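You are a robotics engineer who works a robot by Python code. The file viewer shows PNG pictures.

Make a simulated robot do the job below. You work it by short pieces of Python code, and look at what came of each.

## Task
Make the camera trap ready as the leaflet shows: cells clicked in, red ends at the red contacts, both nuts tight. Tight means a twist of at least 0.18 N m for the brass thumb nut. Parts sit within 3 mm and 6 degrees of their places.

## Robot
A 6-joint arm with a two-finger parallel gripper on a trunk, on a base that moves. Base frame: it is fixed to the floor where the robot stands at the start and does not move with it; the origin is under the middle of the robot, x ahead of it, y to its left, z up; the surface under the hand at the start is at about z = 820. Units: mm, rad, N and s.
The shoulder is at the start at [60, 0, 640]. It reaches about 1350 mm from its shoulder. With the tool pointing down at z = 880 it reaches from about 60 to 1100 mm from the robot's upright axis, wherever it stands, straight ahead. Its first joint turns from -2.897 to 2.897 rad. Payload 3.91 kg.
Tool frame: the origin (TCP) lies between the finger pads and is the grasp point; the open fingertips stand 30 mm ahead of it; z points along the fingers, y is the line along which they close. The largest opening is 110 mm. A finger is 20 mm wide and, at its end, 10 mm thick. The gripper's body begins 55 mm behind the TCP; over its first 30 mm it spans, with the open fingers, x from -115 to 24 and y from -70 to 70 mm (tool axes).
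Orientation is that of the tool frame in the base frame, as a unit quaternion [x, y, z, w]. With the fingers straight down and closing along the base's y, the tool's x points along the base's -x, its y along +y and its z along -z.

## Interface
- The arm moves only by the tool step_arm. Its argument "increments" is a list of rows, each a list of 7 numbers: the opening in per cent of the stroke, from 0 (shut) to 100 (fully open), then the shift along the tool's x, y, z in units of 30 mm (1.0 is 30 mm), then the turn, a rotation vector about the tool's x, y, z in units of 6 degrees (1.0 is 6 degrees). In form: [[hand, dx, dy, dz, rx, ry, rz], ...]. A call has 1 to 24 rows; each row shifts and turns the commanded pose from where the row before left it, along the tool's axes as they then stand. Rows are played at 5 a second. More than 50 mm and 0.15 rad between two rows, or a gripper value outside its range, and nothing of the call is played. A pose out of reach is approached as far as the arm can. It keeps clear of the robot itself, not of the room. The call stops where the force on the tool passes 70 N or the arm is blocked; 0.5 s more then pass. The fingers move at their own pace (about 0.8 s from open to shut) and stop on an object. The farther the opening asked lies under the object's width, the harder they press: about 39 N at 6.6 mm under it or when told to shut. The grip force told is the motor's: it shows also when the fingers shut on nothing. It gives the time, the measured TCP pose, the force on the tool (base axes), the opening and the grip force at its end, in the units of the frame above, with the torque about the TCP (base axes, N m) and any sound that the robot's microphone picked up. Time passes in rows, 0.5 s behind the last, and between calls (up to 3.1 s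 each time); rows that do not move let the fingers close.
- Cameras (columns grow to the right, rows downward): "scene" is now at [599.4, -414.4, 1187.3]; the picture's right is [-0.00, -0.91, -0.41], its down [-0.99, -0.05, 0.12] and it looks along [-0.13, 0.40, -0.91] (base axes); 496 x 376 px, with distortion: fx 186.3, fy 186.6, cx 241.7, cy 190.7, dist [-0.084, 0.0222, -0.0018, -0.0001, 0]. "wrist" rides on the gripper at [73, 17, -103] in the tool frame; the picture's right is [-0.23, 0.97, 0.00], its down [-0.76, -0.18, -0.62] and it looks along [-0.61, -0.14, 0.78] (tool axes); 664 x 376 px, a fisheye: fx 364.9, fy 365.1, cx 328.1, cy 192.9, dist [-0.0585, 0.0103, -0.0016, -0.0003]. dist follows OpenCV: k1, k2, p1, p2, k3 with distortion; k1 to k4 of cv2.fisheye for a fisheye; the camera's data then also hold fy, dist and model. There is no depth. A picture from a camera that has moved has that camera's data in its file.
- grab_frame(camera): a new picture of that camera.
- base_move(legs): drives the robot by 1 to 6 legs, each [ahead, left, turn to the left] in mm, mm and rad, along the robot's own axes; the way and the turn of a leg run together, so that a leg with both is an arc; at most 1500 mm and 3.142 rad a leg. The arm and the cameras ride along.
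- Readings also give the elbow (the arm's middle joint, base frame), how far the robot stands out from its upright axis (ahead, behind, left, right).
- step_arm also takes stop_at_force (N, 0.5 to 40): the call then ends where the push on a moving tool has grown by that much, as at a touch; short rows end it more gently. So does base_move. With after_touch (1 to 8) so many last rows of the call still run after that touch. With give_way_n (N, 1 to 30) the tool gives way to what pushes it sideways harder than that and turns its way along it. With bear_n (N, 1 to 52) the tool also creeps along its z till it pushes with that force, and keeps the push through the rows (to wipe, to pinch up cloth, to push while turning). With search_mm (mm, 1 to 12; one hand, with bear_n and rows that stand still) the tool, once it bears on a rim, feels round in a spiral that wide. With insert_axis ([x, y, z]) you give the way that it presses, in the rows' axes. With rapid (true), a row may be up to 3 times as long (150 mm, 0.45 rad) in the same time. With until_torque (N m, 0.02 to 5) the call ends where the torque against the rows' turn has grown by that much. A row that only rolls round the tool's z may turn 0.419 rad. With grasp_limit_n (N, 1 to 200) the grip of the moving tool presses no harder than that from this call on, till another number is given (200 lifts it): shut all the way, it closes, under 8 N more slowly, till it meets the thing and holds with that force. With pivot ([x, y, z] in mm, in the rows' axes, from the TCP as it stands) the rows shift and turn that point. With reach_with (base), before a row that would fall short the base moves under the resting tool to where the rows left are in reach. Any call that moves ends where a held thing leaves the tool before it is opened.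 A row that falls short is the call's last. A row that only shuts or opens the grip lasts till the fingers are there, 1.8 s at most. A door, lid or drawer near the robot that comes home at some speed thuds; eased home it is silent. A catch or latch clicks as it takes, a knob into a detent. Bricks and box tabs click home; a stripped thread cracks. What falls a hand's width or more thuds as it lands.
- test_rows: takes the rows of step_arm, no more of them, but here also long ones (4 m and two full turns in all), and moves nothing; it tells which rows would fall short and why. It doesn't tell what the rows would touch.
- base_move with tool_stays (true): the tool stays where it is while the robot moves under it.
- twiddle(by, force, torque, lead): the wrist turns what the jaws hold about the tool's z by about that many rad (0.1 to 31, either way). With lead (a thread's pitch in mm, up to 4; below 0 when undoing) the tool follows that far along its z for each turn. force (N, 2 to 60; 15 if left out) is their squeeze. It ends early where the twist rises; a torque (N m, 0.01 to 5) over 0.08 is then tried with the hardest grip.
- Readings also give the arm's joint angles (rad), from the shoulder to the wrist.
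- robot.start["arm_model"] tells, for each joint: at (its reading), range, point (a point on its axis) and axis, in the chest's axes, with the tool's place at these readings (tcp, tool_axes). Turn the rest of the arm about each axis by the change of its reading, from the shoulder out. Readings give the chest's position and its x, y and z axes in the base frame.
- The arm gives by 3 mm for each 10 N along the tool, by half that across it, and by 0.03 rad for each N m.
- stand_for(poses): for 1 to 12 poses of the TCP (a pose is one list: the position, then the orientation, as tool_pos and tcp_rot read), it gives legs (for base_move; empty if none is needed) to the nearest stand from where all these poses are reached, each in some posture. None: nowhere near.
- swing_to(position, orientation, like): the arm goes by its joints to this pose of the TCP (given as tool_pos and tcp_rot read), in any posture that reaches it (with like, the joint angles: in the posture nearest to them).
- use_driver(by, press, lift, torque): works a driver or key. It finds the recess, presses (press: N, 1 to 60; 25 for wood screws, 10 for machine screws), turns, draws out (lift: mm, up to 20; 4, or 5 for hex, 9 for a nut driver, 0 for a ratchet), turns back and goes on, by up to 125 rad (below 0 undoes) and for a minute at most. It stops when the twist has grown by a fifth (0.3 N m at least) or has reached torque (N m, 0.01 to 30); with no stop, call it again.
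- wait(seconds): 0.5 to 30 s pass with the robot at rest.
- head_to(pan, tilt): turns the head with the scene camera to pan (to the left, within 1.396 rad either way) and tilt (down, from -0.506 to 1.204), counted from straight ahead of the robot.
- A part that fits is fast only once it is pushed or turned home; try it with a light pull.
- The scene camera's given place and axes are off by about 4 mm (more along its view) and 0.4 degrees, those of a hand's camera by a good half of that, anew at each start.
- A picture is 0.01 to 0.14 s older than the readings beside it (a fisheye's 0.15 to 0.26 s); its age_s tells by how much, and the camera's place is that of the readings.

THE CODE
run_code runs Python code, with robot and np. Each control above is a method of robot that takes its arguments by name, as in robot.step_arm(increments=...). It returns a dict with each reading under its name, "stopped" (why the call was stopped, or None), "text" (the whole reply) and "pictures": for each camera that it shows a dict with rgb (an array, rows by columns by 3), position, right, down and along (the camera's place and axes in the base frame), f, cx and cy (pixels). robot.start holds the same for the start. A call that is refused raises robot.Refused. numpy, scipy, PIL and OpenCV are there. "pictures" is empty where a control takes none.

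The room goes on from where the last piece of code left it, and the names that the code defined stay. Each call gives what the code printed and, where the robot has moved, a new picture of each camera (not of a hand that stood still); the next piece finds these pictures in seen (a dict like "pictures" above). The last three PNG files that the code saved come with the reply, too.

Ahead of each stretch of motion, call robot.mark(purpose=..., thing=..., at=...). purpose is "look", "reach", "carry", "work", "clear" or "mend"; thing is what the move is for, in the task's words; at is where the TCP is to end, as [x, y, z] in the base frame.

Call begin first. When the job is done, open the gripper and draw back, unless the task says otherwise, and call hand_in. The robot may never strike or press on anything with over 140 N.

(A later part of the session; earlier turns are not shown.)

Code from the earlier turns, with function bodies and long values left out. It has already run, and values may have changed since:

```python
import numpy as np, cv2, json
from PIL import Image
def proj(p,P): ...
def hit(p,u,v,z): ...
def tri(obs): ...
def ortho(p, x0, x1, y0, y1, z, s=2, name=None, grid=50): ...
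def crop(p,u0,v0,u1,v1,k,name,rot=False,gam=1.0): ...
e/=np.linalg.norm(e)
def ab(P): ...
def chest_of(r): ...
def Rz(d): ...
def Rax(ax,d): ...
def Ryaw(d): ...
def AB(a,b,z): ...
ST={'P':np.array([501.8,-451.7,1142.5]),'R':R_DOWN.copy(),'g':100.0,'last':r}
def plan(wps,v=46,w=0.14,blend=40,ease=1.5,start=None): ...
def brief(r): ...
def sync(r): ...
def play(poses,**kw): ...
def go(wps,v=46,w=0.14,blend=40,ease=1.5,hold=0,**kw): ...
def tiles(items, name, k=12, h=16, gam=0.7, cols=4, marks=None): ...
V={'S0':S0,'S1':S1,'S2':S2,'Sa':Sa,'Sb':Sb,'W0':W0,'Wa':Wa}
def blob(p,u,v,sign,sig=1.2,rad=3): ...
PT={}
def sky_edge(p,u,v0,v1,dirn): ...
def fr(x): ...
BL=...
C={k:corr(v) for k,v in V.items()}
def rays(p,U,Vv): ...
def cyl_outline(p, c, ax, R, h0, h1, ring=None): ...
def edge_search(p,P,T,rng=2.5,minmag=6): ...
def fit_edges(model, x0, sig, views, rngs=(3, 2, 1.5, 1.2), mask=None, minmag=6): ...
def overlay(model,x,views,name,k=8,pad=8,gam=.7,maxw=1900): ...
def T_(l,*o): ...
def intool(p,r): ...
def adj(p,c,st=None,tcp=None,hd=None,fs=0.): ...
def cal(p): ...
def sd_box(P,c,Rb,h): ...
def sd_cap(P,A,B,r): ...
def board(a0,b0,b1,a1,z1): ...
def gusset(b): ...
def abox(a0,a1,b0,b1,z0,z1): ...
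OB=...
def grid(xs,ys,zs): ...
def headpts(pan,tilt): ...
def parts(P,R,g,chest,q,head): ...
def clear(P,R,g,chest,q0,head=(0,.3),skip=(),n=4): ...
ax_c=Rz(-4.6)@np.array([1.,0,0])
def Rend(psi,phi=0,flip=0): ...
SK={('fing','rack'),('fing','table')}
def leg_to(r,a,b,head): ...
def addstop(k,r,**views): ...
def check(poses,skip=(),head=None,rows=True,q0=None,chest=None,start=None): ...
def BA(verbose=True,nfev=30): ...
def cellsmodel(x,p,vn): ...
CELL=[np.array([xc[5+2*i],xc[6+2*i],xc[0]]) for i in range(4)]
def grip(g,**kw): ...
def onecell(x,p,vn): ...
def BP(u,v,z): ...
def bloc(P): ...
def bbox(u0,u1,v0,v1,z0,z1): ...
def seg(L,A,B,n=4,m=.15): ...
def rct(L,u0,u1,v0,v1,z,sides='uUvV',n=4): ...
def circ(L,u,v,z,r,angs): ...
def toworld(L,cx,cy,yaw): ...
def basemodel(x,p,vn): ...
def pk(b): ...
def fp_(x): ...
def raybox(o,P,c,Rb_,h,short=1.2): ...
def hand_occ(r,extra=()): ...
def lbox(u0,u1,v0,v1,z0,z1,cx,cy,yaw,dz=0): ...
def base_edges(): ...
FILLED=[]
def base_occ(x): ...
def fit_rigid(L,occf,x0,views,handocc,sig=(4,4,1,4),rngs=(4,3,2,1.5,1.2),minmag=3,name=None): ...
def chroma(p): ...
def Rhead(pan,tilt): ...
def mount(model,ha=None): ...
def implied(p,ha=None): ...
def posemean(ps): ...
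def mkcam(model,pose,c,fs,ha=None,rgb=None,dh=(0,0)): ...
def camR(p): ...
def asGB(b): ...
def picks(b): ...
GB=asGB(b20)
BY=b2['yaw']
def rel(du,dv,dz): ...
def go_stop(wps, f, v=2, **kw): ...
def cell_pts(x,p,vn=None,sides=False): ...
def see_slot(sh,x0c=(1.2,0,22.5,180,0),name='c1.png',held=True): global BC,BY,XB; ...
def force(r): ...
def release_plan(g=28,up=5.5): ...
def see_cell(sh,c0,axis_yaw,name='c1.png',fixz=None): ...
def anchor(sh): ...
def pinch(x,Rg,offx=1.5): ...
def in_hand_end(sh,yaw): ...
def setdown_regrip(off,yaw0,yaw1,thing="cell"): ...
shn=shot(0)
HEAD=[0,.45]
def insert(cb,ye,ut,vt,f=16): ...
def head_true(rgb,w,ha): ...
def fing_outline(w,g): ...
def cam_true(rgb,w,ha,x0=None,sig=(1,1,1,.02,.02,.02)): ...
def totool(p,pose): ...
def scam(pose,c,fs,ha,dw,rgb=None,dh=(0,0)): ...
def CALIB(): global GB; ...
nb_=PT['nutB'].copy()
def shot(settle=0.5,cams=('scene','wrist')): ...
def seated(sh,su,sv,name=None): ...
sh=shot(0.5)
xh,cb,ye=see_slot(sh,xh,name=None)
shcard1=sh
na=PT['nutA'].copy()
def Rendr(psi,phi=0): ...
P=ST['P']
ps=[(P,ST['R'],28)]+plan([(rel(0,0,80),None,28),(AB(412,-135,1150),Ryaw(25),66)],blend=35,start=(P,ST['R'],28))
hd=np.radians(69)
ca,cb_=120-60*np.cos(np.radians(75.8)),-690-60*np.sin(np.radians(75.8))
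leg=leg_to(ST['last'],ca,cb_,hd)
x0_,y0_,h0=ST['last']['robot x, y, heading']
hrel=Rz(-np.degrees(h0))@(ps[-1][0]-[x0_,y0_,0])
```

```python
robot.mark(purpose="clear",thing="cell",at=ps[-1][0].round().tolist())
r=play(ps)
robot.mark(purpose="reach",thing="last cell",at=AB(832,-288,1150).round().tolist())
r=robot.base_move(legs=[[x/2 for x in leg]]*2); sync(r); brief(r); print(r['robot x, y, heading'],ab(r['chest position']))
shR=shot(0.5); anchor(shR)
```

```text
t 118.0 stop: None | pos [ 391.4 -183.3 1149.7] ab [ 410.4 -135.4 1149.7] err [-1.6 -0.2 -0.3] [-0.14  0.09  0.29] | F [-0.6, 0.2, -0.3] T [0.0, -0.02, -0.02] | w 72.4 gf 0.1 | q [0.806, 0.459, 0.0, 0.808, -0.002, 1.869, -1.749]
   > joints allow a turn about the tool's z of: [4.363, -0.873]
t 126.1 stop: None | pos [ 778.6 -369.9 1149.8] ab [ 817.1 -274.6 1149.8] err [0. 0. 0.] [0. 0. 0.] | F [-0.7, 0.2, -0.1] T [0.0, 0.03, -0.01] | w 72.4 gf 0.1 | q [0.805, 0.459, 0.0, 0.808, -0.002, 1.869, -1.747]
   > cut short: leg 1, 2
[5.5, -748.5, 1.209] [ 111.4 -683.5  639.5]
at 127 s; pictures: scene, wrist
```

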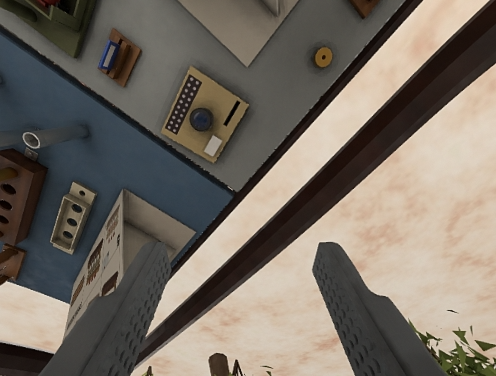

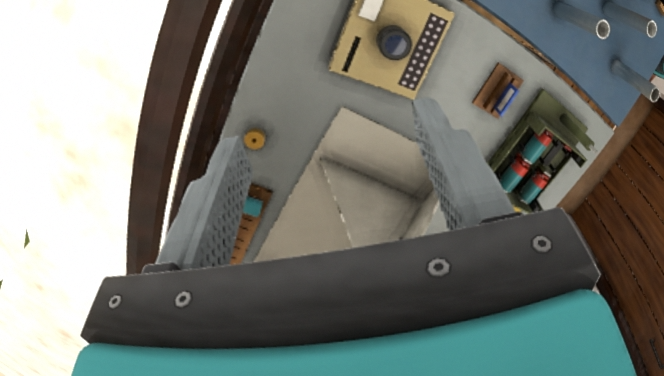

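```python
print(r['text'][-300:])
for l in ('nutA','ledNL','ledFR'):
    for k,p in shR['w'].items():
        u,v=proj(p,PT[l]); b_=blob(p,u,v,*BL[l],2); print(l,k,np.round([b_[0]-u,b_[1]-v],1))
Rg=Rendr(50,2); Pg=CELL[0]-Rg@[2,0,24.5]
print(clear(Pg,Rg,58,chest_of(ST['last']),[.67,.57,0,1.3,.9,.9,-1.4],HEAD,SK,5)[0])
ps=plan([(AB(812,-130,1090),Rendr(15),66),(Pg-60*e+[0,0,110],Rendr(40,2),66),(Pg-12*e+[0,0,28],Rg,66)],blend=[60,40],ease=1.5)
check(ps,SK)
```

```text
-1.747]
elbow: [304.9, -576.7, 1151.4]
robot x, y, heading: [5.5, -748.5, 1.209]
stands out: [721.0, 305.0, 305.0, 663.0]
chest position: [29.3, -691.9, 639.5]
chest axes: [[0.3538, 0.9353, -0.0037], [-0.9353, 0.3538, 0.0028], [0.0039, 0.0024, 1.0]]
head pan, tilt: [0.002, 0.449]
cut short: leg 1, 2
nutA scene [-0.3  0.6]
nutA wrist [ 0.  -0.2]
ledNL scene [0.  0.5]
ledNL wrist [0.2 0. ]
ledFR scene [0.2 0.3]
ledFR wrist [0.1 0.1]
[(19.2, 'fore', 'leaf'), (21.5, 'wcam', 'table'), (32.2, 'body', 'gusR'), (34.7, 'body', 'rail'), (37.3, 'wrist', 'rail')]
12 rows; joint margin 0.14 q end [ 0.69  0.53  0.    1.33  0.91  0.96 -1.39] | [(20.1, 'fore', 'leaf', 10), (35.7, 'body', 'gusR', 11), (35.8, 'body', 'rail', 11), (41.4, 'body', 'leaf', 7), (45.6, 'fing', 'rail', 10), (45.8, 'wrist', 'leaf', 9)]
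   test: every row is in reach
at 127 s; pictures: scene, wrist
```

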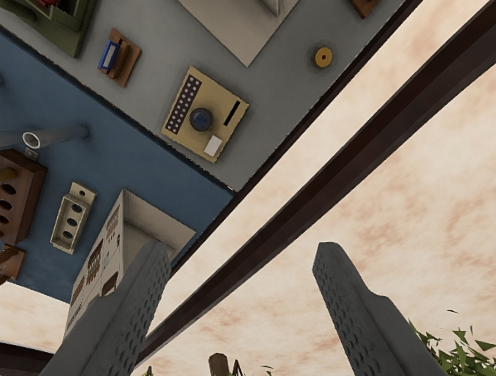

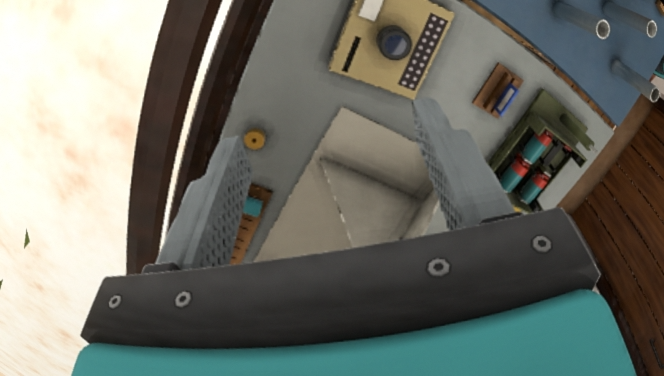

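```python
robot.mark(purpose="reach",thing="last cell",at=Pg.round().tolist())
r=play(ps)
sh=shot(); x=see_cell(sh,CELL[0],-4.7)
```

```text
t 129.6 stop: None | pos [ 799.4 -104.9  885.6] ab [806.2  -9.  885.6] err [-0.3 -1.6  0.1] [-0.08 -0.15  0.27] | F [-0.6, -0.7, 0.3] T [0.02, 0.01, -0.01] | w 72.4 gf 0.0 | q [0.696, 0.52, 0.0, 1.333, 0.916, 0.958, -1.393]
   > joints allow a turn about the tool's z of: [4.363, -1.571]
cell [805.5  24.4 839.7] yaw -5.4 res 0.27 | tool minus commanded [-0.5 -0.9  0.4] [-0.04 -0.14  0.19]
at 130 s; pictures: scene, wrist, c1.png
```

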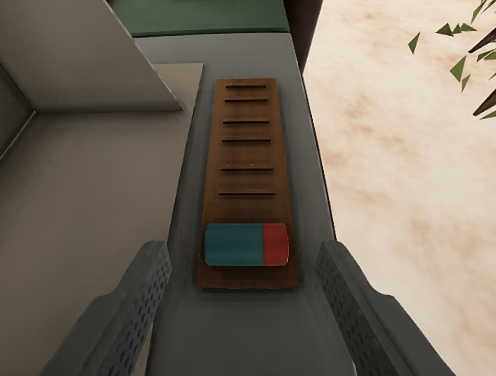

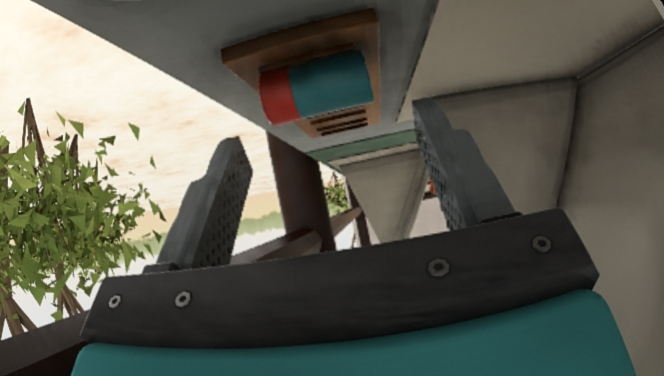

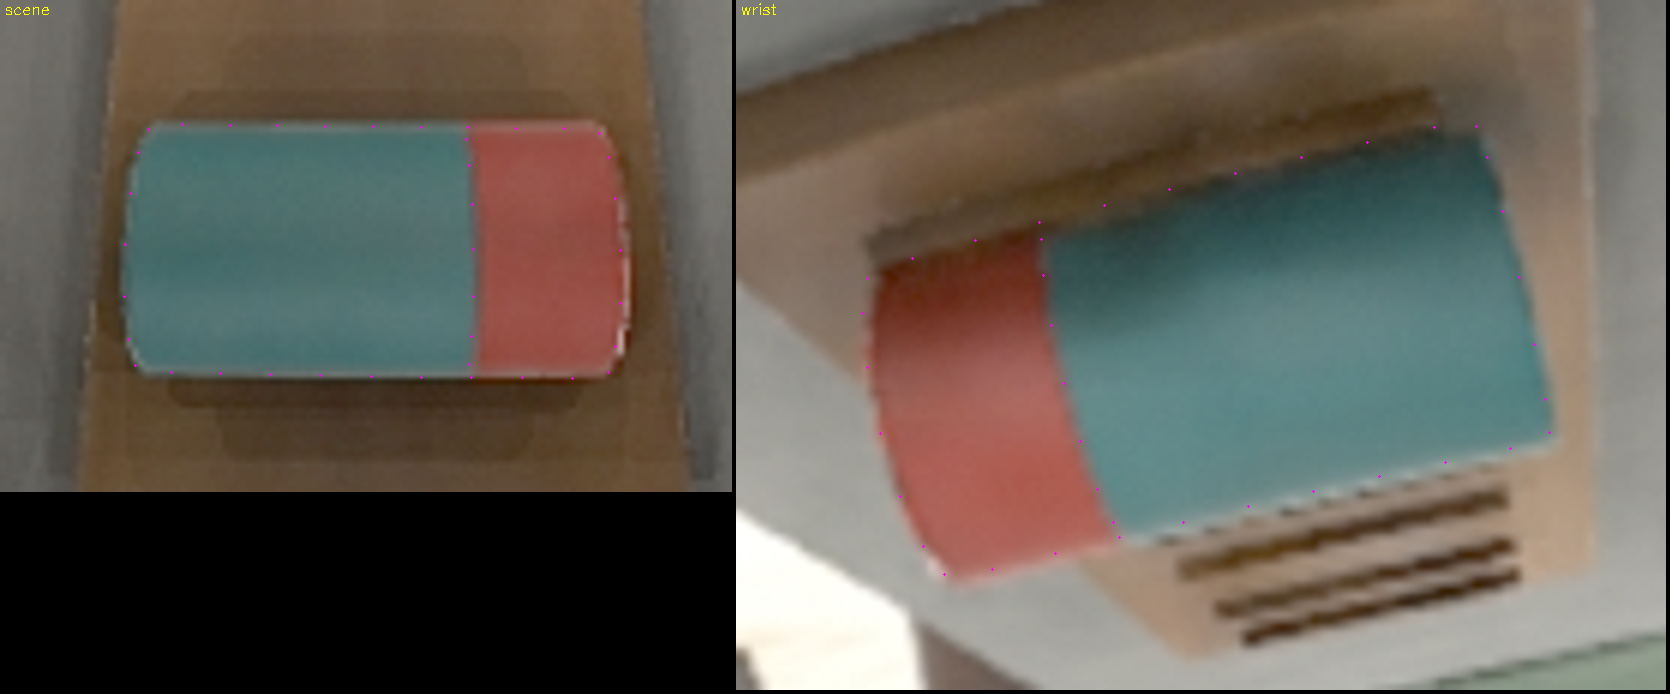

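```python
anchor(sh); r=pinch(x,Rg,2.0)
sh=shot(0); off=in_hand_end(sh,-90); print((sh['pose'][0]-ST['P']).round(1))
OB['cover']=lambda P:sd_box(P,AB(406,64,848),Rz(-3.3),np.array([63,70,27])); OB['ears']=lambda P:sd_box(P,AB(406,64,871),Rz(-3.3),np.array([16,105,4]))
OB['plate']=bbox(-66,66,-105,105,820,827)
G=AB(492,-80,833.1); Rs=Ryaw(85.4); Ps=G+[0,0,off[2]]; P=ST['P']
ps=plan([(P-8*e+[0,0,40],Rg),(P-60*e+[0,0,130],Rendr(38,2)),(AB(808,-100,1135),Rendr(8)),(AB(700,-95,1185),Rs),(AB(525,-83,1090),Rs),(Ps+[0,0,90],Rs),(Ps+[0,0,5],Rs)],blend=[20,40,60,60,60,30],ease=2)
q=check([(p,Q,45) for p,Q,g in ps],SK)
for yw in (85.4,110,130,150,175.4): print(yw,clear(Ps+[0,0,0 if yw in(85.4,175.4) else 18],Ryaw(yw),64,chest_of(ST['last']),q,HEAD,SK,3)[0])
```

```text
t 132.4 stop: None | pos [802.7 -88.5 857.7] ab [807.5   7.6 857.7] err [0.  0.3 1.1] [ 0.22  0.26 -0.07] | F [-0.3, 0.9, -0.7] T [0.0, -0.03, 0.0] | w 49.7 gf 17.3 | q [0.682, 0.553, 0.0, 1.333, 0.935, 0.929, -1.41]
   > mean force: [0.12, 0.12, 0.13]
   > joints allow a turn about the tool's z of: [4.363, -1.571]
cell in tool [ 1.6  0.8 22.4] 0.23
[0.3 0.3 0.4]
21 rows; joint margin 0.04 q end [ 0.32  0.23  0.    1.68 -0.    1.23 -0.6 ] | [(13.7, 'fore', 'leaf', 1), (15.6, 'head', 'cover', 20), (25.0, 'fing', 'leaf', 20), (27.6, 'head', 'ears', 20), (28.4, 'fing', 'gusR', 20), (31.4, 'wcam', 'table', 0)]
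   test: every row is in reach
85.4 [(10.7, 'head', 'cover'), (13.7, 'fing', 'leaf'), (16.9, 'fing', 'gusR')]
110 [(22.4, 'fing', 'leaf'), (26.2, 'body', 'studL'), (28.6, 'head', 'cover')]
130 [(27.7, 'fing', 'plate'), (28.2, 'fing', 'leaf'), (28.4, 'head', 'ears')]
150 [(23.0, 'fing', 'plate'), (28.4, 'head', 'ears'), (30.5, 'body', 'studL')]
175.4 [(12.7, 'head', 'ears'), (15.9, 'fing', 'plate'), (21.4, 'head', 'studL')]
at 132 s; pictures: scene, wrist
```

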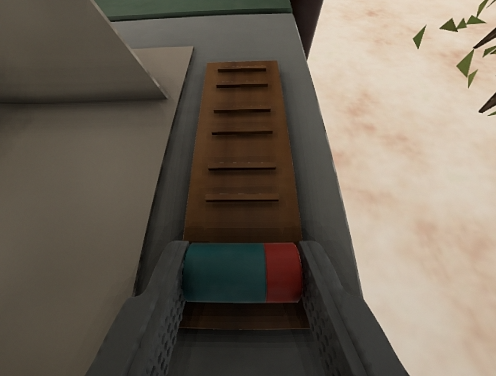

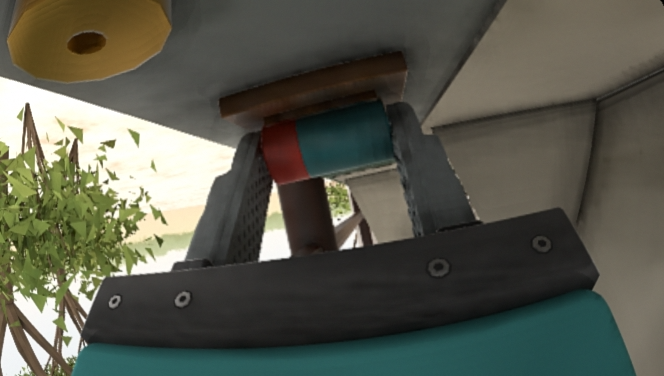

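```python
print(ST['P'],ST['g'],len(ps))
robot.mark(purpose='carry',thing='fourth cell',at=[float(x) for x in Ps])
r=play(ps)
print(brief(r) if callable(brief) else '', r['stopped'])
import inspect
```

```text
[802.68226629 -88.78254879 856.59937251] 30 21
t 137.2 stop: None | pos [ 479.4 -135.7  861.5] ab [492.1 -77.7 861.5] err [0.4 2.3 1. ] [ 0.    0.   -0.34] | F [0.3, -0.1, -0.5] T [-0.01, 0.01, 0.02] | w 50.0 gf 16.8 | q [0.321, 0.232, 0.0, 1.672, 0.0, 1.232, -0.597]
   > joints allow a turn about the tool's z of: [3.491, -2.269]
t 137.2 stop: None | pos [ 479.4 -135.7  861.5] ab [492.1 -77.7 861.5] err [0.4 2.3 1. ] [ 0.    0.   -0.34] | F [0.3, -0.1, -0.5] T [-0.01, 0.01, 0.02] | w 50.0 gf 16.8 | q [0.321, 0.232, 0.0, 1.672, 0.0, 1.232, -0.597]
   > joints allow a turn about the tool's z of: [3.491, -2.269]
None None
at 137 s; pictures: scene, wrist
```

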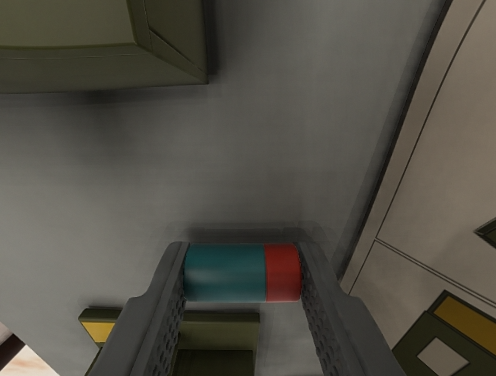

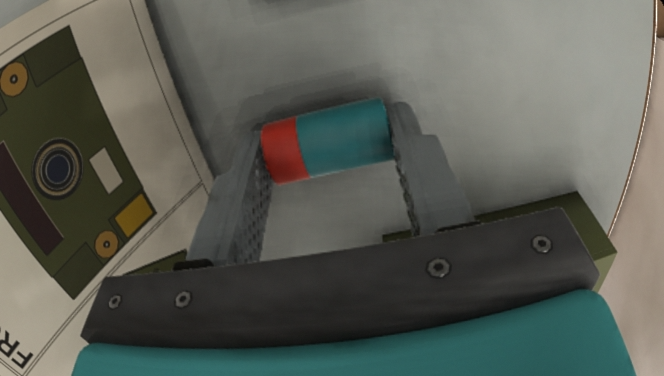

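```python
r=setdown_regrip(off,85.4,175.4)
brief(r)
sh=shot(0.5)
print(sh['pose'])
```

```text
t 138.7 stop: stopped in row 5: the force on the tool changed by as much as was asked; the commanded pose now lies on the row's line, as far along as the tool got | pos [ 480.1 -135.2  855.8] ab [492.8 -77.1 855.8] err [1.1 2.8 1. ] [ 0.01  0.16 -0.34] | F [-0.6, 0.2, -0.8] T [0.01, -0.01, 0.01] | w 49.7 gf 19.3 | q [0.323, 0.237, 0.0, 1.677, 0.003, 1.223, -0.599]
   > joints allow a turn about the tool's z of: [3.491, -2.269]
   > stopped in row 5: the force on the tool changed by as much as was asked; the commanded pose now lies on the row's line, as far along as the tool got
t 142.4 stop: None | pos [ 479.  -137.4  855.9] ab [491.9 -79.4 855.9] err [0.9 2.1 0.9] [ 0.01  0.34 -0.33] | F [0.3, -0.9, -0.3] T [0.01, 0.03, -0.03] | w 48.5 gf 0.0 | q [0.323, 0.232, 0.0, 1.682, 0.003, 1.222, -2.173]
   > joints allow a turn about the tool's z of: [5.061, -0.698]
t 142.4 stop: None | pos [ 479.  -137.4  855.9] ab [491.9 -79.4 855.9] err [0.9 2.1 0.9] [ 0.01  0.34 -0.33] | F [0.3, -0.9, -0.3] T [0.01, 0.03, -0.03] | w 48.5 gf 0.0 | q [0.323, 0.232, 0.0, 1.682, 0.003, 1.222, -2.173]
   > joints allow a turn about the tool's z of: [5.061, -0.698]
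(array([ 478.18037005, -137.03075087,  855.25825854]), array([[ 9.96485257e-01, -8.36299369e-02, -4.81318015e-03],
       [-8.36284821e-02, -9.96496876e-01,  5.03065997e-04],
       [-4.83839036e-03, -9.87788996e-05, -9.99988290e-01]]))
at 143 s; pictures: scene, wrist
```

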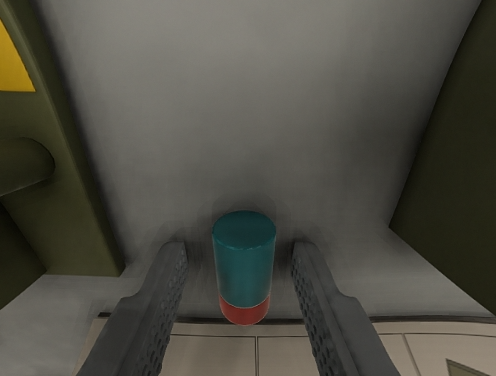

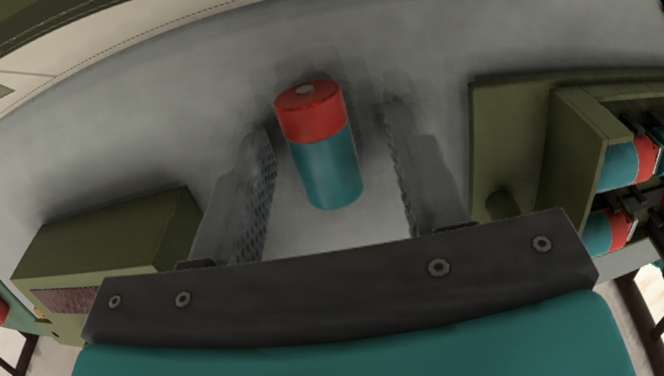

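```python
r=grip(10,grasp_limit_n=30); brief(r)
sh=shot(0); anchor(sh)
xh,sd,m1=fit_edges(cell_pts,[0,0,22.5,0,0],[5,.3,5,.5,5],sh['t'],rngs=(3,2,1.5)); print(xh,sd,m1)
Pa=BP(-26.1,-29.5+xh[0],893); Rb=Ryaw(BY+90)
print(Pa,ab(Pa),Rb[:,0], ST)
```

```text
t 144.3 stop: None | pos [ 479.3 -137.   855.8] ab [492.2 -79.  855.8] err [1.2 2.5 0.8] [ 0.01  0.23 -0.21] | F [-0.1, 0.7, -1.1] T [-0.03, 0.01, 0.02] | w 24.6 gf 26.9 | q [0.323, 0.234, 0.0, 1.681, 0.003, 1.227, -2.173]
   > mean force: [0.13, -0.08, -0.13]
   > joints allow a turn about the tool's z of: [5.061, -0.698]
t 144.3 stop: None | pos [ 479.3 -137.   855.8] ab [492.2 -79.  855.8] err [1.2 2.5 0.8] [ 0.01  0.23 -0.21] | F [-0.1, 0.7, -1.1] T [-0.03, 0.01, 0.02] | w 24.6 gf 26.9 | q [0.323, 0.234, 0.0, 1.681, 0.003, 1.227, -2.173]
   > mean force: [0.13, -0.08, -0.13]
   > joints allow a turn about the tool's z of: [5.061, -0.698]
[-8.04171600e-03 -1.81675419e-01  2.25448282e+01 -1.56643267e-01
  3.07993445e-01] [0.05424987 0.07337093 0.07004167 0.26587223 0.26868207] 0.3726644684099128
[ 384.66765015 -326.34406698  893.        ] [ 420.8 -278.3  893. ] [-0.08478319 -0.99639942  0.        ] {'P': array([ 478.61680449, -136.79692015,  856.10843498]), 'R': array([[ 0.99655835, -0.08280536, -0.00383853],
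       [-0.08280993, -0.99656481, -0.00104676],
       [-0.00373866,  0.00136102, -0.99999208]]), 'g': 10, 'last': {'stopped': None, 'text': "t: 144.3\ntool_pos: [479.3, -137.0, 855.8]\ntcp_rot: [0.999, -0.042, -0.002, 0.0]\nwrist_force: [-0.1, 0.7, -1.1]\nmean force: [0.13, -0.08, -0.13]\nwrist_torque: [-0.03, 0.01, 0.02]\ngripper_width: 24.6\ngrip_force: 26.9\njoint angles: [0.323, 0.234, 0.0, 1.681, 0.003, 1.227, -2.173]\nelbow: [142.1, -552.6, 1205.2]\njoints allow a turn about the tool's z of: [5.061, -0.698]\nrobot x, y, heading: [5.4, -748.4, 1.209]\nstands out: [803.0, 305.0, 305.0, 328.0]\nchest position: [27.8, -689.3, 638.0]\nchest axes: [[0.354, 0.9352, -0.004], [-0.9352, 0.354, 0.001], [0.0024, 0.0034, 1.0]]\nhead pan, tilt: [0.002, 0.449]", 't': 144.3, 'tool_pos': [479.3, -137.0, 855.8], 'tcp_rot': [0.999, -0.042, -0.002, 0.0], 'wrist_force': [-0.1, 0.7, -1.1], 'mean force': [0.13, -0.08, -0.13], 'wrist_torque': [-0.03, 0.01, 0.02], 'gripper_width': 24.6, 'grip_force': 26.9, 'joint angles': [0.323, 0.234, 0.0, 1.681, 0.003, 1.227, -2.173], 'elbow': [142.1, -552.6, 1205.2], "joints allow a turn about the tool's z of": [5.061, -0.698], 'robot x, y, heading': [5.4, -748.4, 1.209], 'stands out': [803.0, 305.0, 305.0, 328.0], 'chest position': [27.8, -689.3, 638.0], 'chest axes': [[0.354, 0.9352, -0.004], [-0.9352, 0.354, 0.001], [0.0024, 0.0034, 1.0]], 'head pan, tilt': [0.002, 0.449], 'pictures': {}}}
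at 144 s; pictures: scene, wrist
```

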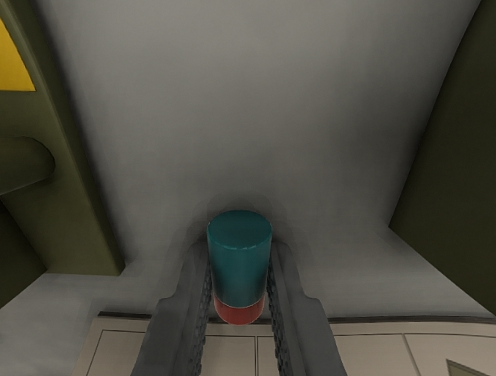

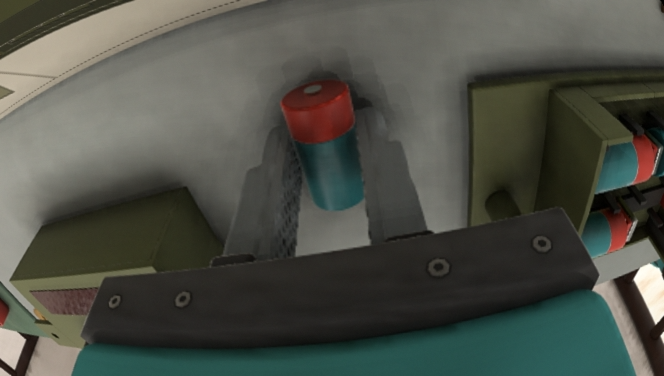

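```python
P0=ST['P'].copy()
ps=plan([(P0+[0,0,110],Rz(-12)@ST['R']),((P0+Pa)/2*[1,1,0]+[0,0,992],Ryaw(128)),(np.r_[Pa[:2],975],Rb),(Pa,Rb)],blend=[45,60,40],v=44)
print(SK)
check(ps,SK)
print([ (bloc(p[0]).round().tolist()) for p in ps])
print(list(OB.keys()) if isinstance(OB,dict) else OB)
```

```text
{('fing', 'rack'), ('fing', 'table')}
15 rows; joint margin 0.55 q end [ 0.42 -0.11  0.    2.02  0.    1.24 -0.69] | [(23.5, 'fing', 'wallR', 14), (23.6, 'fing', 'lowN', 14), (23.8, 'fing', 'cells2', 14), (25.6, 'head', 'studL', 14), (25.7, 'fing', 'cells', 14), (26.5, 'head', 'ears', 0)]
   test: every row is in reach
[[51.0, 167.0, 871.0], [51.0, 167.0, 910.0], [49.0, 161.0, 950.0], [42.0, 144.0, 970.0], [34.0, 123.0, 978.0], [25.0, 101.0, 983.0], [17.0, 80.0, 986.0], [9.0, 60.0, 987.0], [2.0, 41.0, 987.0], [-5.0, 23.0, 984.0], [-12.0, 5.0, 981.0], [-20.0, -13.0, 974.0], [-26.0, -29.0, 947.0], [-26.0, -30.0, 907.0], [-26.0, -30.0, 893.0]]
['leaf', 'gusL', 'gusR', 'rail', 'post', 'gleaf', 'bleaf', 'lantern', 'table', 'pipes', 'cover', 'rack', 'ears', 'hood', 'studL', 'studR', 'nutB', 'wallL', 'wallR', 'lowF', 'lowN', 'card', 'module', 'cells', 'cells2', 'nutA', 'plate']
at 144 s; pictures: scene, wrist
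```

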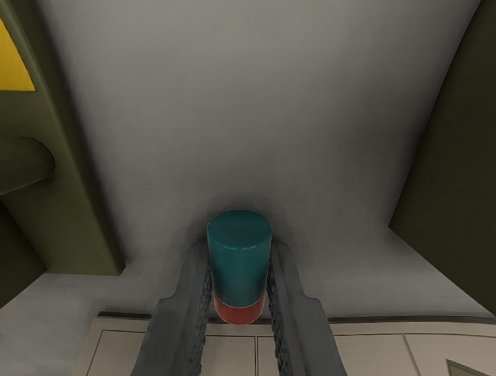

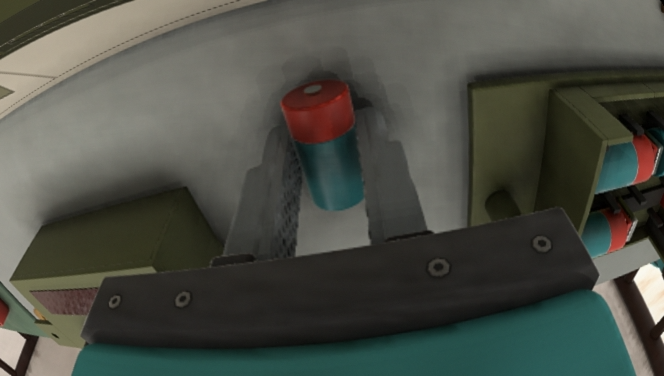

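```python
robot.mark(purpose='carry',thing='fourth cell',at=Pa.round().tolist())
r=play(ps)
sh=shot(0.6); xh,cb,ye=see_slot(sh,xh)
```

```text
t 148.3 stop: None | pos [ 383.9 -328.1  891.9] ab [ 420.2 -280.1  891.9] err [-0.8 -1.8 -1.1] [ 0.24 -0.09  0.08] | F [0.2, -0.1, -0.3] T [-0.02, -0.06, -0.01] | w 24.6 gf 26.9 | q [0.415, -0.119, 0.0, 2.023, 0.002, 1.23, -0.696]
   > joints allow a turn about the tool's z of: [3.665, -2.269]
base [414.25, -299.23, -4.8, 0.15] 0.22 {'scene': 56, 'wrist': 42} | cell in tool [-0.12, -0.26, 22.68, 0.3, 0.33] 0.25 | cell in base [-26.4, -30.22, 868.55] yaw err 0.12
at 149 s; pictures: scene, wrist, c1.png
```

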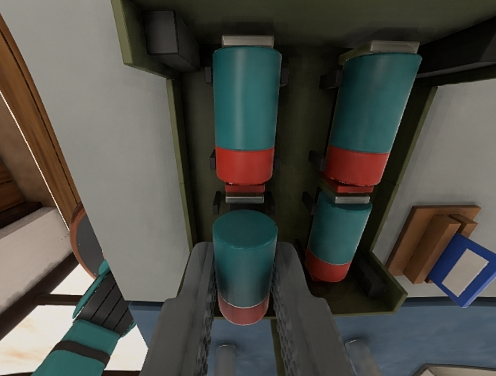

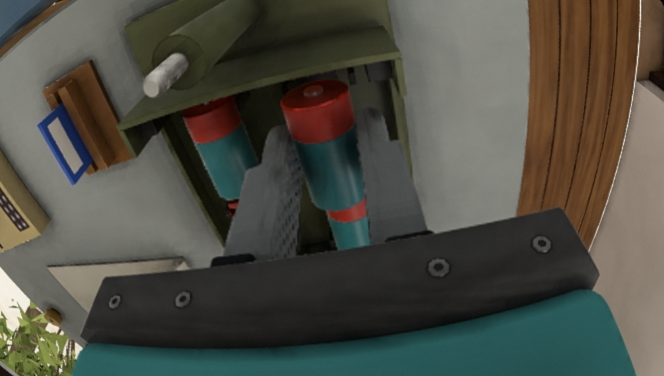

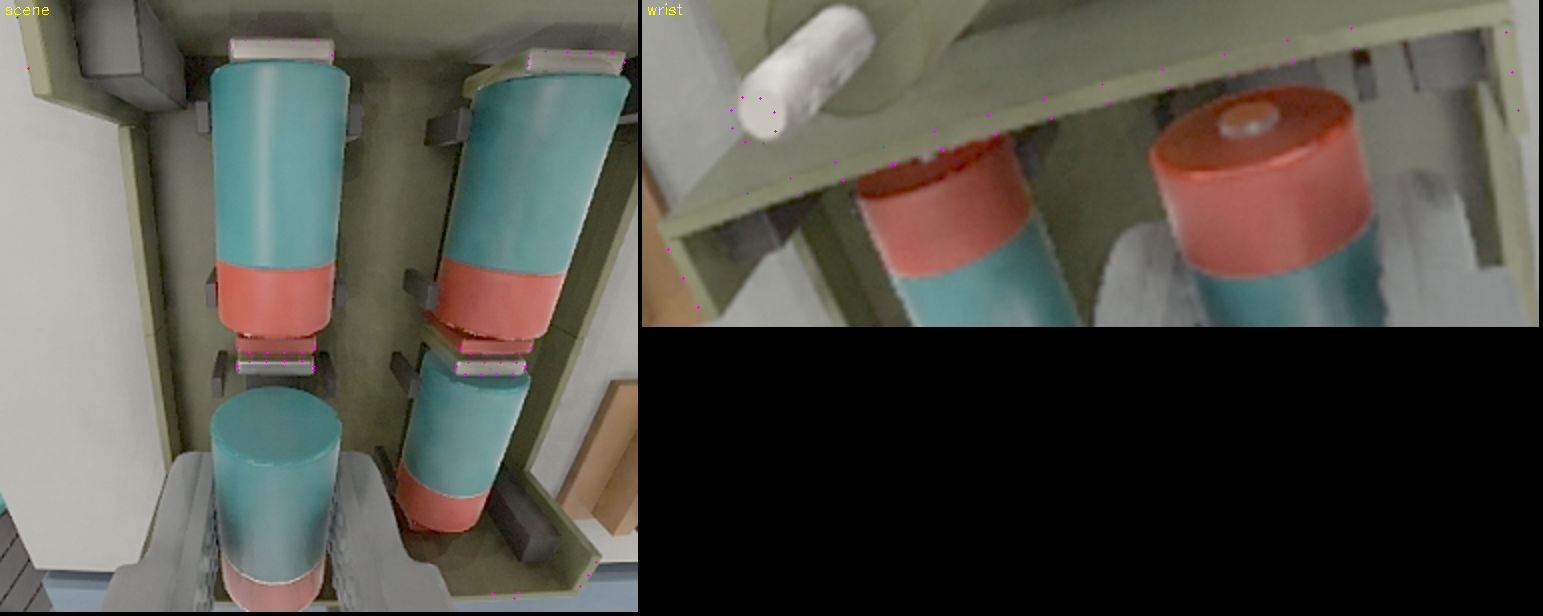

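```python
r=insert(cb,ye,-26.1,-29.2)
print(r['text'])
sh=shot(0.5)
xh2,cb2,ye2=see_slot(sh,xh)
```

```text
t 151.8 stop: stopped in row 12: the force on the tool changed by as much as was asked; the commanded pose now lies on the row's line, as far along as the tool got | pos [ 384.2 -326.6  869.2] ab [ 420.3 -278.6  869.2] err [-0.9 -1.2 -1.5] [ 0.15 -0.17 -0.29] | F [-0.9, -4.1, 1.2] T [-0.03, 0.03, -0.02] | w 24.6 gf 27.0 | q [0.414, -0.103, 0.0, 2.051, 0.0, 1.19, -0.684]
   > joints allow a turn about the tool's z of: [3.665, -2.269]
   > heard: snap
   > stopped in row 12: the force on the tool changed by as much as was asked; the commanded pose now lies on the row's line, as far along as the tool got
[-27.65 -29.79 869.2 ]
t: 151.8
tool_pos: [384.2, -326.6, 869.2]
tcp_rot: [-0.674, 0.739, 0.0, 0.002]
wrist_force: [-0.9, -4.1, 1.2]
wrist_torque: [-0.03, 0.03, -0.02]
gripper_width: 24.6
grip_force: 27.0
joint angles: [0.414, -0.103, 0.0, 2.051, 0.0, 1.19, -0.684]
elbow: [12.2, -703.8, 1234.2]
joints allow a turn about the tool's z of: [3.665, -2.269]
robot x, y, heading: [5.4, -748.4, 1.209]
stands out: [647.0, 305.0, 305.0, 305.0]
chest position: [27.3, -693.2, 640.1]
chest axes: [[0.354, 0.9352, -0.0019], [-0.9352, 0.354, 0.0007], [0.0013, 0.0016, 1.0]]
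head pan, tilt: [0.002, 0.449]
heard: snap
stopped in row 12: the force on the tool changed by as much as was asked; the commanded pose now lies on the row's line, as far along as the tool got
base [414.1, -299.08, -4.64, 0.07] 0.27 {'scene': 45, 'wrist': 38} | cell in tool [-0.11, -0.46, 22.25, 0.04, -0.08] 0.2 | cell in base [-26.28, -29.45, 846.74] yaw err -0.55
at 152 s; pictures: scene, wrist, c1.png
```

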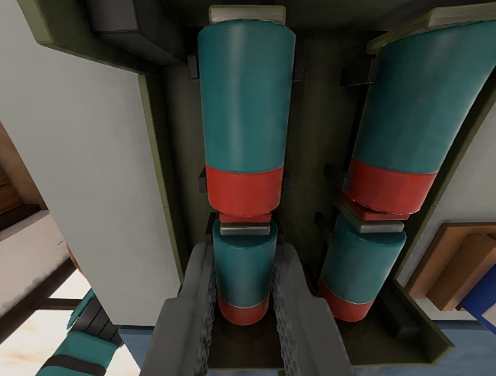

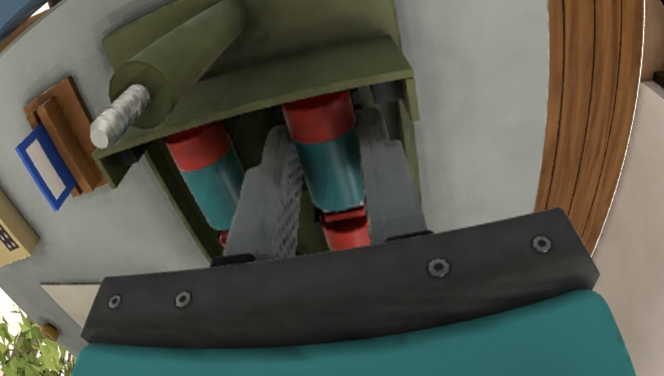

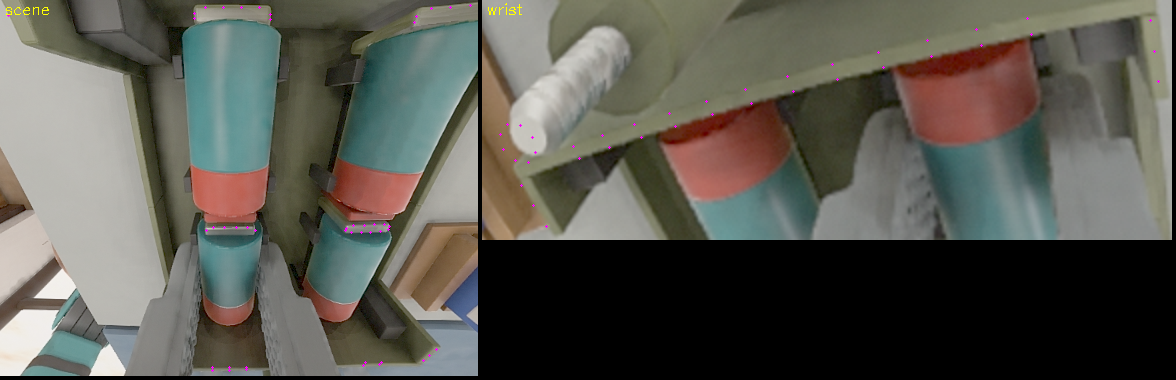

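```python
FILLED.append((-1,-1)); shC4=sh
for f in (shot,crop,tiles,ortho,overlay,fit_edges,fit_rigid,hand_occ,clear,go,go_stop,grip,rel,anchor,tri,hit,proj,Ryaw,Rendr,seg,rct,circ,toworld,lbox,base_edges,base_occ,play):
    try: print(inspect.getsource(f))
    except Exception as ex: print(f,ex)
print({k:np.round(v,1).tolist() for k,v in PT.items()})
print(list(C.keys()) if isinstance(C,dict) else type(C), list(V.keys()) if isinstance(V,dict) else type(V))
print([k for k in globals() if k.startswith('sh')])
```

```text
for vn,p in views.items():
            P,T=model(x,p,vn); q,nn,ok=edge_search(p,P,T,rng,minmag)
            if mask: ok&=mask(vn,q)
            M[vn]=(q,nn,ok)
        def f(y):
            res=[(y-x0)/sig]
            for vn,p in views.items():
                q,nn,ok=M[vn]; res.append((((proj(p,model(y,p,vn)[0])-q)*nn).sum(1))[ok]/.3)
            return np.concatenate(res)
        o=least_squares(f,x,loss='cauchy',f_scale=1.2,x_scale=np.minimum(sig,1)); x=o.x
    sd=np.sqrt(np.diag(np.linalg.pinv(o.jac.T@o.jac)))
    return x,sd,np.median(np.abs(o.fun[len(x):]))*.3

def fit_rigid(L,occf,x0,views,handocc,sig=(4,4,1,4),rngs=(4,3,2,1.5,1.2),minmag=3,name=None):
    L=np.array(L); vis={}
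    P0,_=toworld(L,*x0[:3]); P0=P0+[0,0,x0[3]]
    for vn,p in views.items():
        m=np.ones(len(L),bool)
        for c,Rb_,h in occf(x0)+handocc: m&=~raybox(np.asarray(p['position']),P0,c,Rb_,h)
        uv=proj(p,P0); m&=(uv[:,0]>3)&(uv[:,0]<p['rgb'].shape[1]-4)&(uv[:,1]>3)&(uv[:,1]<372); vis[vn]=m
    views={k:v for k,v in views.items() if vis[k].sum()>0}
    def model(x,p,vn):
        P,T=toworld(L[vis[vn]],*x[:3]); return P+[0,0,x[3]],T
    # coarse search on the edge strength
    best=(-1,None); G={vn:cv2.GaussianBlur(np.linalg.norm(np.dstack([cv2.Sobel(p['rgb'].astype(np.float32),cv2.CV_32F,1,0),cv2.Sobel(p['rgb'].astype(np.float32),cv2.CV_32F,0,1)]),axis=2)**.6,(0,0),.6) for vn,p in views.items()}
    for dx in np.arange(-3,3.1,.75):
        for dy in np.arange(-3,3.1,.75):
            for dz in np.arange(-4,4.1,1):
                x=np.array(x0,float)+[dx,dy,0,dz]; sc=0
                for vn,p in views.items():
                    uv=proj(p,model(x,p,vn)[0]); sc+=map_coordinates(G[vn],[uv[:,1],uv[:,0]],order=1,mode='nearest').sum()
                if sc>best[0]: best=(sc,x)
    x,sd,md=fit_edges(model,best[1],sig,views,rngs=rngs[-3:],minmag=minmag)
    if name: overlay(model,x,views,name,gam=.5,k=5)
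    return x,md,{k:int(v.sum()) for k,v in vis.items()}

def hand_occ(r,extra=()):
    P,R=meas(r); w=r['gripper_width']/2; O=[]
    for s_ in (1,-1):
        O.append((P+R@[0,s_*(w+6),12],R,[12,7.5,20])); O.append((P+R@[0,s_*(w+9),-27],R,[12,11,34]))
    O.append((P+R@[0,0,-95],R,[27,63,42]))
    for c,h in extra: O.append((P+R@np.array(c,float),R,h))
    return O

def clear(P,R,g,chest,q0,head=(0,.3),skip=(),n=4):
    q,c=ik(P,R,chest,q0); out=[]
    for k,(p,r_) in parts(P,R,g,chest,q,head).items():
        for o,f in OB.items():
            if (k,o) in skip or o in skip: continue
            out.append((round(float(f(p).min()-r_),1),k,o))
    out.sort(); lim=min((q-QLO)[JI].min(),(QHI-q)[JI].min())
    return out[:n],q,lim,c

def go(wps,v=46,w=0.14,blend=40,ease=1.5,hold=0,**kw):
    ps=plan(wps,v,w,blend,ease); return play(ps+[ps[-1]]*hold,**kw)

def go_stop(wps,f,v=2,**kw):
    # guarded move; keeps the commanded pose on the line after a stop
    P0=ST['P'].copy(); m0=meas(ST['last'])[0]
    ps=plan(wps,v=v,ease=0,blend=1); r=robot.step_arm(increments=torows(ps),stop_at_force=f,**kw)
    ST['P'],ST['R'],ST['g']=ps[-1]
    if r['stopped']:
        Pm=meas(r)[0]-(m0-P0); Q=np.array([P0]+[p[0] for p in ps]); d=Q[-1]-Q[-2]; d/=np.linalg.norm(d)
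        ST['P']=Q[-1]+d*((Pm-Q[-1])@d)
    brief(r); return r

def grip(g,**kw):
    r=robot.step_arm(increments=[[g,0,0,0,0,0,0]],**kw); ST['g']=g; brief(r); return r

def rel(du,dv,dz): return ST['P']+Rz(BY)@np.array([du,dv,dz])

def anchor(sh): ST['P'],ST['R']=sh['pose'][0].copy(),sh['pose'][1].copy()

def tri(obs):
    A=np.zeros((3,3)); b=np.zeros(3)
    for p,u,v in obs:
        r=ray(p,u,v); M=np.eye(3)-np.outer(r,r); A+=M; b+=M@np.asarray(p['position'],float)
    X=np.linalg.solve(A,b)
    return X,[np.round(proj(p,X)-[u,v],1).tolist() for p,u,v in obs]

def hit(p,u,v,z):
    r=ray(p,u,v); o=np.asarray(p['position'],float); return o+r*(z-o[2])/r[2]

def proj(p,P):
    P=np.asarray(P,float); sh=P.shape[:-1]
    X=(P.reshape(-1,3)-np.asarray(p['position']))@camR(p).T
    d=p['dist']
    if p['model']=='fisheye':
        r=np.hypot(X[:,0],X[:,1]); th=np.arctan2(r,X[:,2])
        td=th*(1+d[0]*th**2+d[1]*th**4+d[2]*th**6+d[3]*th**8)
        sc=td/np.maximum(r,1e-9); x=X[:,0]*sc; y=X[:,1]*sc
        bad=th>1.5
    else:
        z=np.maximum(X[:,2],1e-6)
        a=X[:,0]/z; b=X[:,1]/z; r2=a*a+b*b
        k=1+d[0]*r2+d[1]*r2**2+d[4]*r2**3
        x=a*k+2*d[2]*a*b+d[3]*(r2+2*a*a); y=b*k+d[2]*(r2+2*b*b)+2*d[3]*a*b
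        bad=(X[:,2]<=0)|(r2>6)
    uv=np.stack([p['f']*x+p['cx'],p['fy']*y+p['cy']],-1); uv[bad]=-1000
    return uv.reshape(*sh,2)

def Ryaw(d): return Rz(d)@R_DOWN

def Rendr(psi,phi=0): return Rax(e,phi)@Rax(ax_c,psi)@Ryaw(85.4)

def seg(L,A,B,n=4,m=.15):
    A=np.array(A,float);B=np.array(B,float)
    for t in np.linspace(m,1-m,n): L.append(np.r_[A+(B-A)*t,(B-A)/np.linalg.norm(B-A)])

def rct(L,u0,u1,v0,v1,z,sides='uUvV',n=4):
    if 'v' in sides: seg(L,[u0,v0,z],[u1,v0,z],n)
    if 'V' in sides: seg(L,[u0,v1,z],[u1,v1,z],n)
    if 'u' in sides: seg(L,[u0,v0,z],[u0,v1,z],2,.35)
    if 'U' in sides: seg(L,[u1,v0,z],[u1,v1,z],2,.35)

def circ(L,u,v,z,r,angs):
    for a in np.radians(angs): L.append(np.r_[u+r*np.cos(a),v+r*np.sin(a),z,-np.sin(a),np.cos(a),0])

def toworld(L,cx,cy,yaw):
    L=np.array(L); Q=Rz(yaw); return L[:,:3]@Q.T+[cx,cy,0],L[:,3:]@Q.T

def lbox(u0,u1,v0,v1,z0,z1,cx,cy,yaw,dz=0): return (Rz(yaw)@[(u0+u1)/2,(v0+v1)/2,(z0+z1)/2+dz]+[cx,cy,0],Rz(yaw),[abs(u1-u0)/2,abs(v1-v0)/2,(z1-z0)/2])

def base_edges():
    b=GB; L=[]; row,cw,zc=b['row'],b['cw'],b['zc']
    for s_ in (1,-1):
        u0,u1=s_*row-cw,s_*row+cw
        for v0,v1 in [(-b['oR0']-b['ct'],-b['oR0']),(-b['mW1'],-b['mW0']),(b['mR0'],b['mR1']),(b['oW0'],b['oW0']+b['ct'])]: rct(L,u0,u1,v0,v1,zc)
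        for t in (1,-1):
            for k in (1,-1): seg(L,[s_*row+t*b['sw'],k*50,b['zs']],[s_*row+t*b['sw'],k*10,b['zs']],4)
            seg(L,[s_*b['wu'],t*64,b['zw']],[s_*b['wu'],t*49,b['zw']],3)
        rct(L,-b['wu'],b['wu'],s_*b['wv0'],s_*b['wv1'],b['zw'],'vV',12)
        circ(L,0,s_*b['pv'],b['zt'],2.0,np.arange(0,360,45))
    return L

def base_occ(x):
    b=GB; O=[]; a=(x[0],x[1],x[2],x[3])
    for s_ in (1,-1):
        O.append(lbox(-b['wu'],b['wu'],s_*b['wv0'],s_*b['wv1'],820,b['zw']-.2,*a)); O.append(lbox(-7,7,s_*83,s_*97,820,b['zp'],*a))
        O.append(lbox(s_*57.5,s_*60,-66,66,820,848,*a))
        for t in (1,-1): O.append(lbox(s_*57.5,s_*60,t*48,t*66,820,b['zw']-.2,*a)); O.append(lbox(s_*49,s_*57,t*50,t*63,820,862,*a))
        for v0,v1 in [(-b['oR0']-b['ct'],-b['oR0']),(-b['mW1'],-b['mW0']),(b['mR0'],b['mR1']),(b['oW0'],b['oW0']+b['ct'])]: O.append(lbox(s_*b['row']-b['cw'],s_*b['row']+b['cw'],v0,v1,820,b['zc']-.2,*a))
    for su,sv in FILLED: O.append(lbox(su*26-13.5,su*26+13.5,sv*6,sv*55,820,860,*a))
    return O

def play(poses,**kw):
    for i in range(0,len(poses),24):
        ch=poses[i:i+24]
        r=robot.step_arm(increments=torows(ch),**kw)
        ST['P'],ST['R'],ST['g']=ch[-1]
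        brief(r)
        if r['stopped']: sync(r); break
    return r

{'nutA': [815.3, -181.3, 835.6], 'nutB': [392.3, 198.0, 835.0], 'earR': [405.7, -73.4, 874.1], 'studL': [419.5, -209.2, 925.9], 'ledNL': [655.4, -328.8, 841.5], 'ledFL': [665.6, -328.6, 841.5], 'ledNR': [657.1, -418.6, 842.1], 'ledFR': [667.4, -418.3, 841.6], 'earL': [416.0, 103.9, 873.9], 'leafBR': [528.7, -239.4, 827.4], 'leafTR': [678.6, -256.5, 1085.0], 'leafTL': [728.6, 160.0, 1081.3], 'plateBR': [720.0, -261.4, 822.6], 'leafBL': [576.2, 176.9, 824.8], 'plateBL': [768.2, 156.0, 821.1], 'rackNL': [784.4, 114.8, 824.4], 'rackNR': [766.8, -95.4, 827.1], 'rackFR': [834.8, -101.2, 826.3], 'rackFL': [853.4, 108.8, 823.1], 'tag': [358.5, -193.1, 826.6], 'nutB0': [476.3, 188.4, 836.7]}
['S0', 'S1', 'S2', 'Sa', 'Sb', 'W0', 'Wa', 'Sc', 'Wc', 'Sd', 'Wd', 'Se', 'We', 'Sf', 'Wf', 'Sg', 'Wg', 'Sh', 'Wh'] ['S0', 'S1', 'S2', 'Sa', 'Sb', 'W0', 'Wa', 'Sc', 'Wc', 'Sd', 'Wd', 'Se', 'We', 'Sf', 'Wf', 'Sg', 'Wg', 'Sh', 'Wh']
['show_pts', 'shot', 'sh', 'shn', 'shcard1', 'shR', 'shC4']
at 152 s; pictures: none, as the robot has not moved
```

```python
print(GB)
M0=AB(740,-284,840)
allv=dict(C)
for n_s,s_ in (('R',shR),('cd',shcard1),('n',shn),('c4',shC4)):
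    for k,p in s_['w'].items(): allv[n_s+k[0]]=p
for k,p in allv.items():
    uv=proj(p,M0); print(k,uv.round(),np.round(p['position']),round(np.linalg.norm(np.array(p['position'])-M0)))
```

```text
{'cx': np.float64(413.3635817259549), 'cy': np.float64(-298.9482790032305), 'yaw': np.float64(-4.812778094578285), 'zc': np.float64(853.2008517508499), 'row': np.float64(25.99740361648046), 'cw': np.float64(8.771580656415141), 'm0': np.float64(1.1829161006842623), 'm1': np.float64(4.63804706897609), 'o0': np.float64(56.14244979502686), 'ct': np.float64(3.3002351788629647), 'zw': np.float64(872.3390929156368), 'wu': np.float64(59.51476382779789), 'wv0': np.float64(62.96450279108613), 'wv1': np.float64(65.62935868028947), 'zs': np.float64(832.6041747154333), 'sw': np.float64(7.799350477645153), 'pv': np.float64(88.79996184121124), 'zt': np.float64(927.0900167553638), 'zp': np.float64(908.9090408040189), 'wt': np.float64(48.03184041220447), 'rt': np.float64(1.9999999999999987), 'mW0': np.float64(1.1829161006842623), 'mR0': np.float64(1.1829161006842623), 'mW1': np.float64(4.63804706897609), 'mR1': np.float64(4.63804706897609), 'oW0': np.float64(56.14244979502686), 'oR0': np.float64(56.14244979502686)}
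S0 [297. 107.] [ 598. -413. 1188.] 366
S1 [395.  99.] [ 598. -387. 1205.] 380
S2 [302. 258.] [ 650. -421. 1212.] 379
Sa [577. 423.] [ 614. -186. 1216.] 427
Sb [-1000. -1000.] [ 523. -213. 1259.] 482
W0 [420. 150.] [ 427. -435. 1247.] 495
Wa [223.  79.] [ 503. -382. 1250.] 456
Sc [193. 263.] [ 741. -124. 1199.] 437
Wc [154. -42.] [ 642. -268. 1272.] 448
Sd [311. 283.] [ 716.  170. 1198.] 649
Wd [-57.   2.] [ 564.   93. 1271.] 647
Se [-1000. -1000.] [814.  56. 976.] 461
We [332. 256.] [843. 211. 963.] 611
Sf [-1000. -1000.] [ 431. -338.  956.] 295
Wf [660. 142.] [ 460. -200. 1020.] 346
Sg [-1000. -1000.] [ 438. -338.  930.] 280
Wg [672. 158.] [ 468. -200.  996.] 328
Sh [-1000. -1000.] [506.  78. 892.] 491
Wh [541. 403.] [534. 217. 959.] 621
Rs [203. 116.] [ 741. -314. 1187.] 353
Rw [391.  42.] [ 805. -443. 1253.] 432
cds [-1000. -1000.] [ 441. -263.  908.] 289
cdw [ -7. 207.] [ 412. -405.  974.] 320
ns [-1000. -1000.] [377. 185. 913.] 647
nw [-1000. -1000.] [585. 124. 958.] 521
c4s [-1000. -1000.] [ 390. -258.  907.] 338
c4w [-28. 216.] [ 361. -399.  972.] 366
at 152 s; pictures: none, as the robot has not moved
```

```python
items=[(allv[k],*proj(allv[k],M0),k) for k in ('S0','S1','S2','Sc','Rs','W0','Wa','Rw')]
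tiles(items,'c1.png',k=4,h=56,gam=.8,cols=4)
Image.fromarray(np.hstack([allv['Rs']['rgb'],allv['Rw']['rgb']])).resize((1740,564),Image.BICUBIC).save('c2.png')
Image.fromarray(np.hstack([allv['cds']['rgb'],allv['cdw']['rgb']])).resize((1740,564),Image.BICUBIC).save('c3.png')
```

```text
at 152 s; pictures: c1.png, c2.png, c3.png
```

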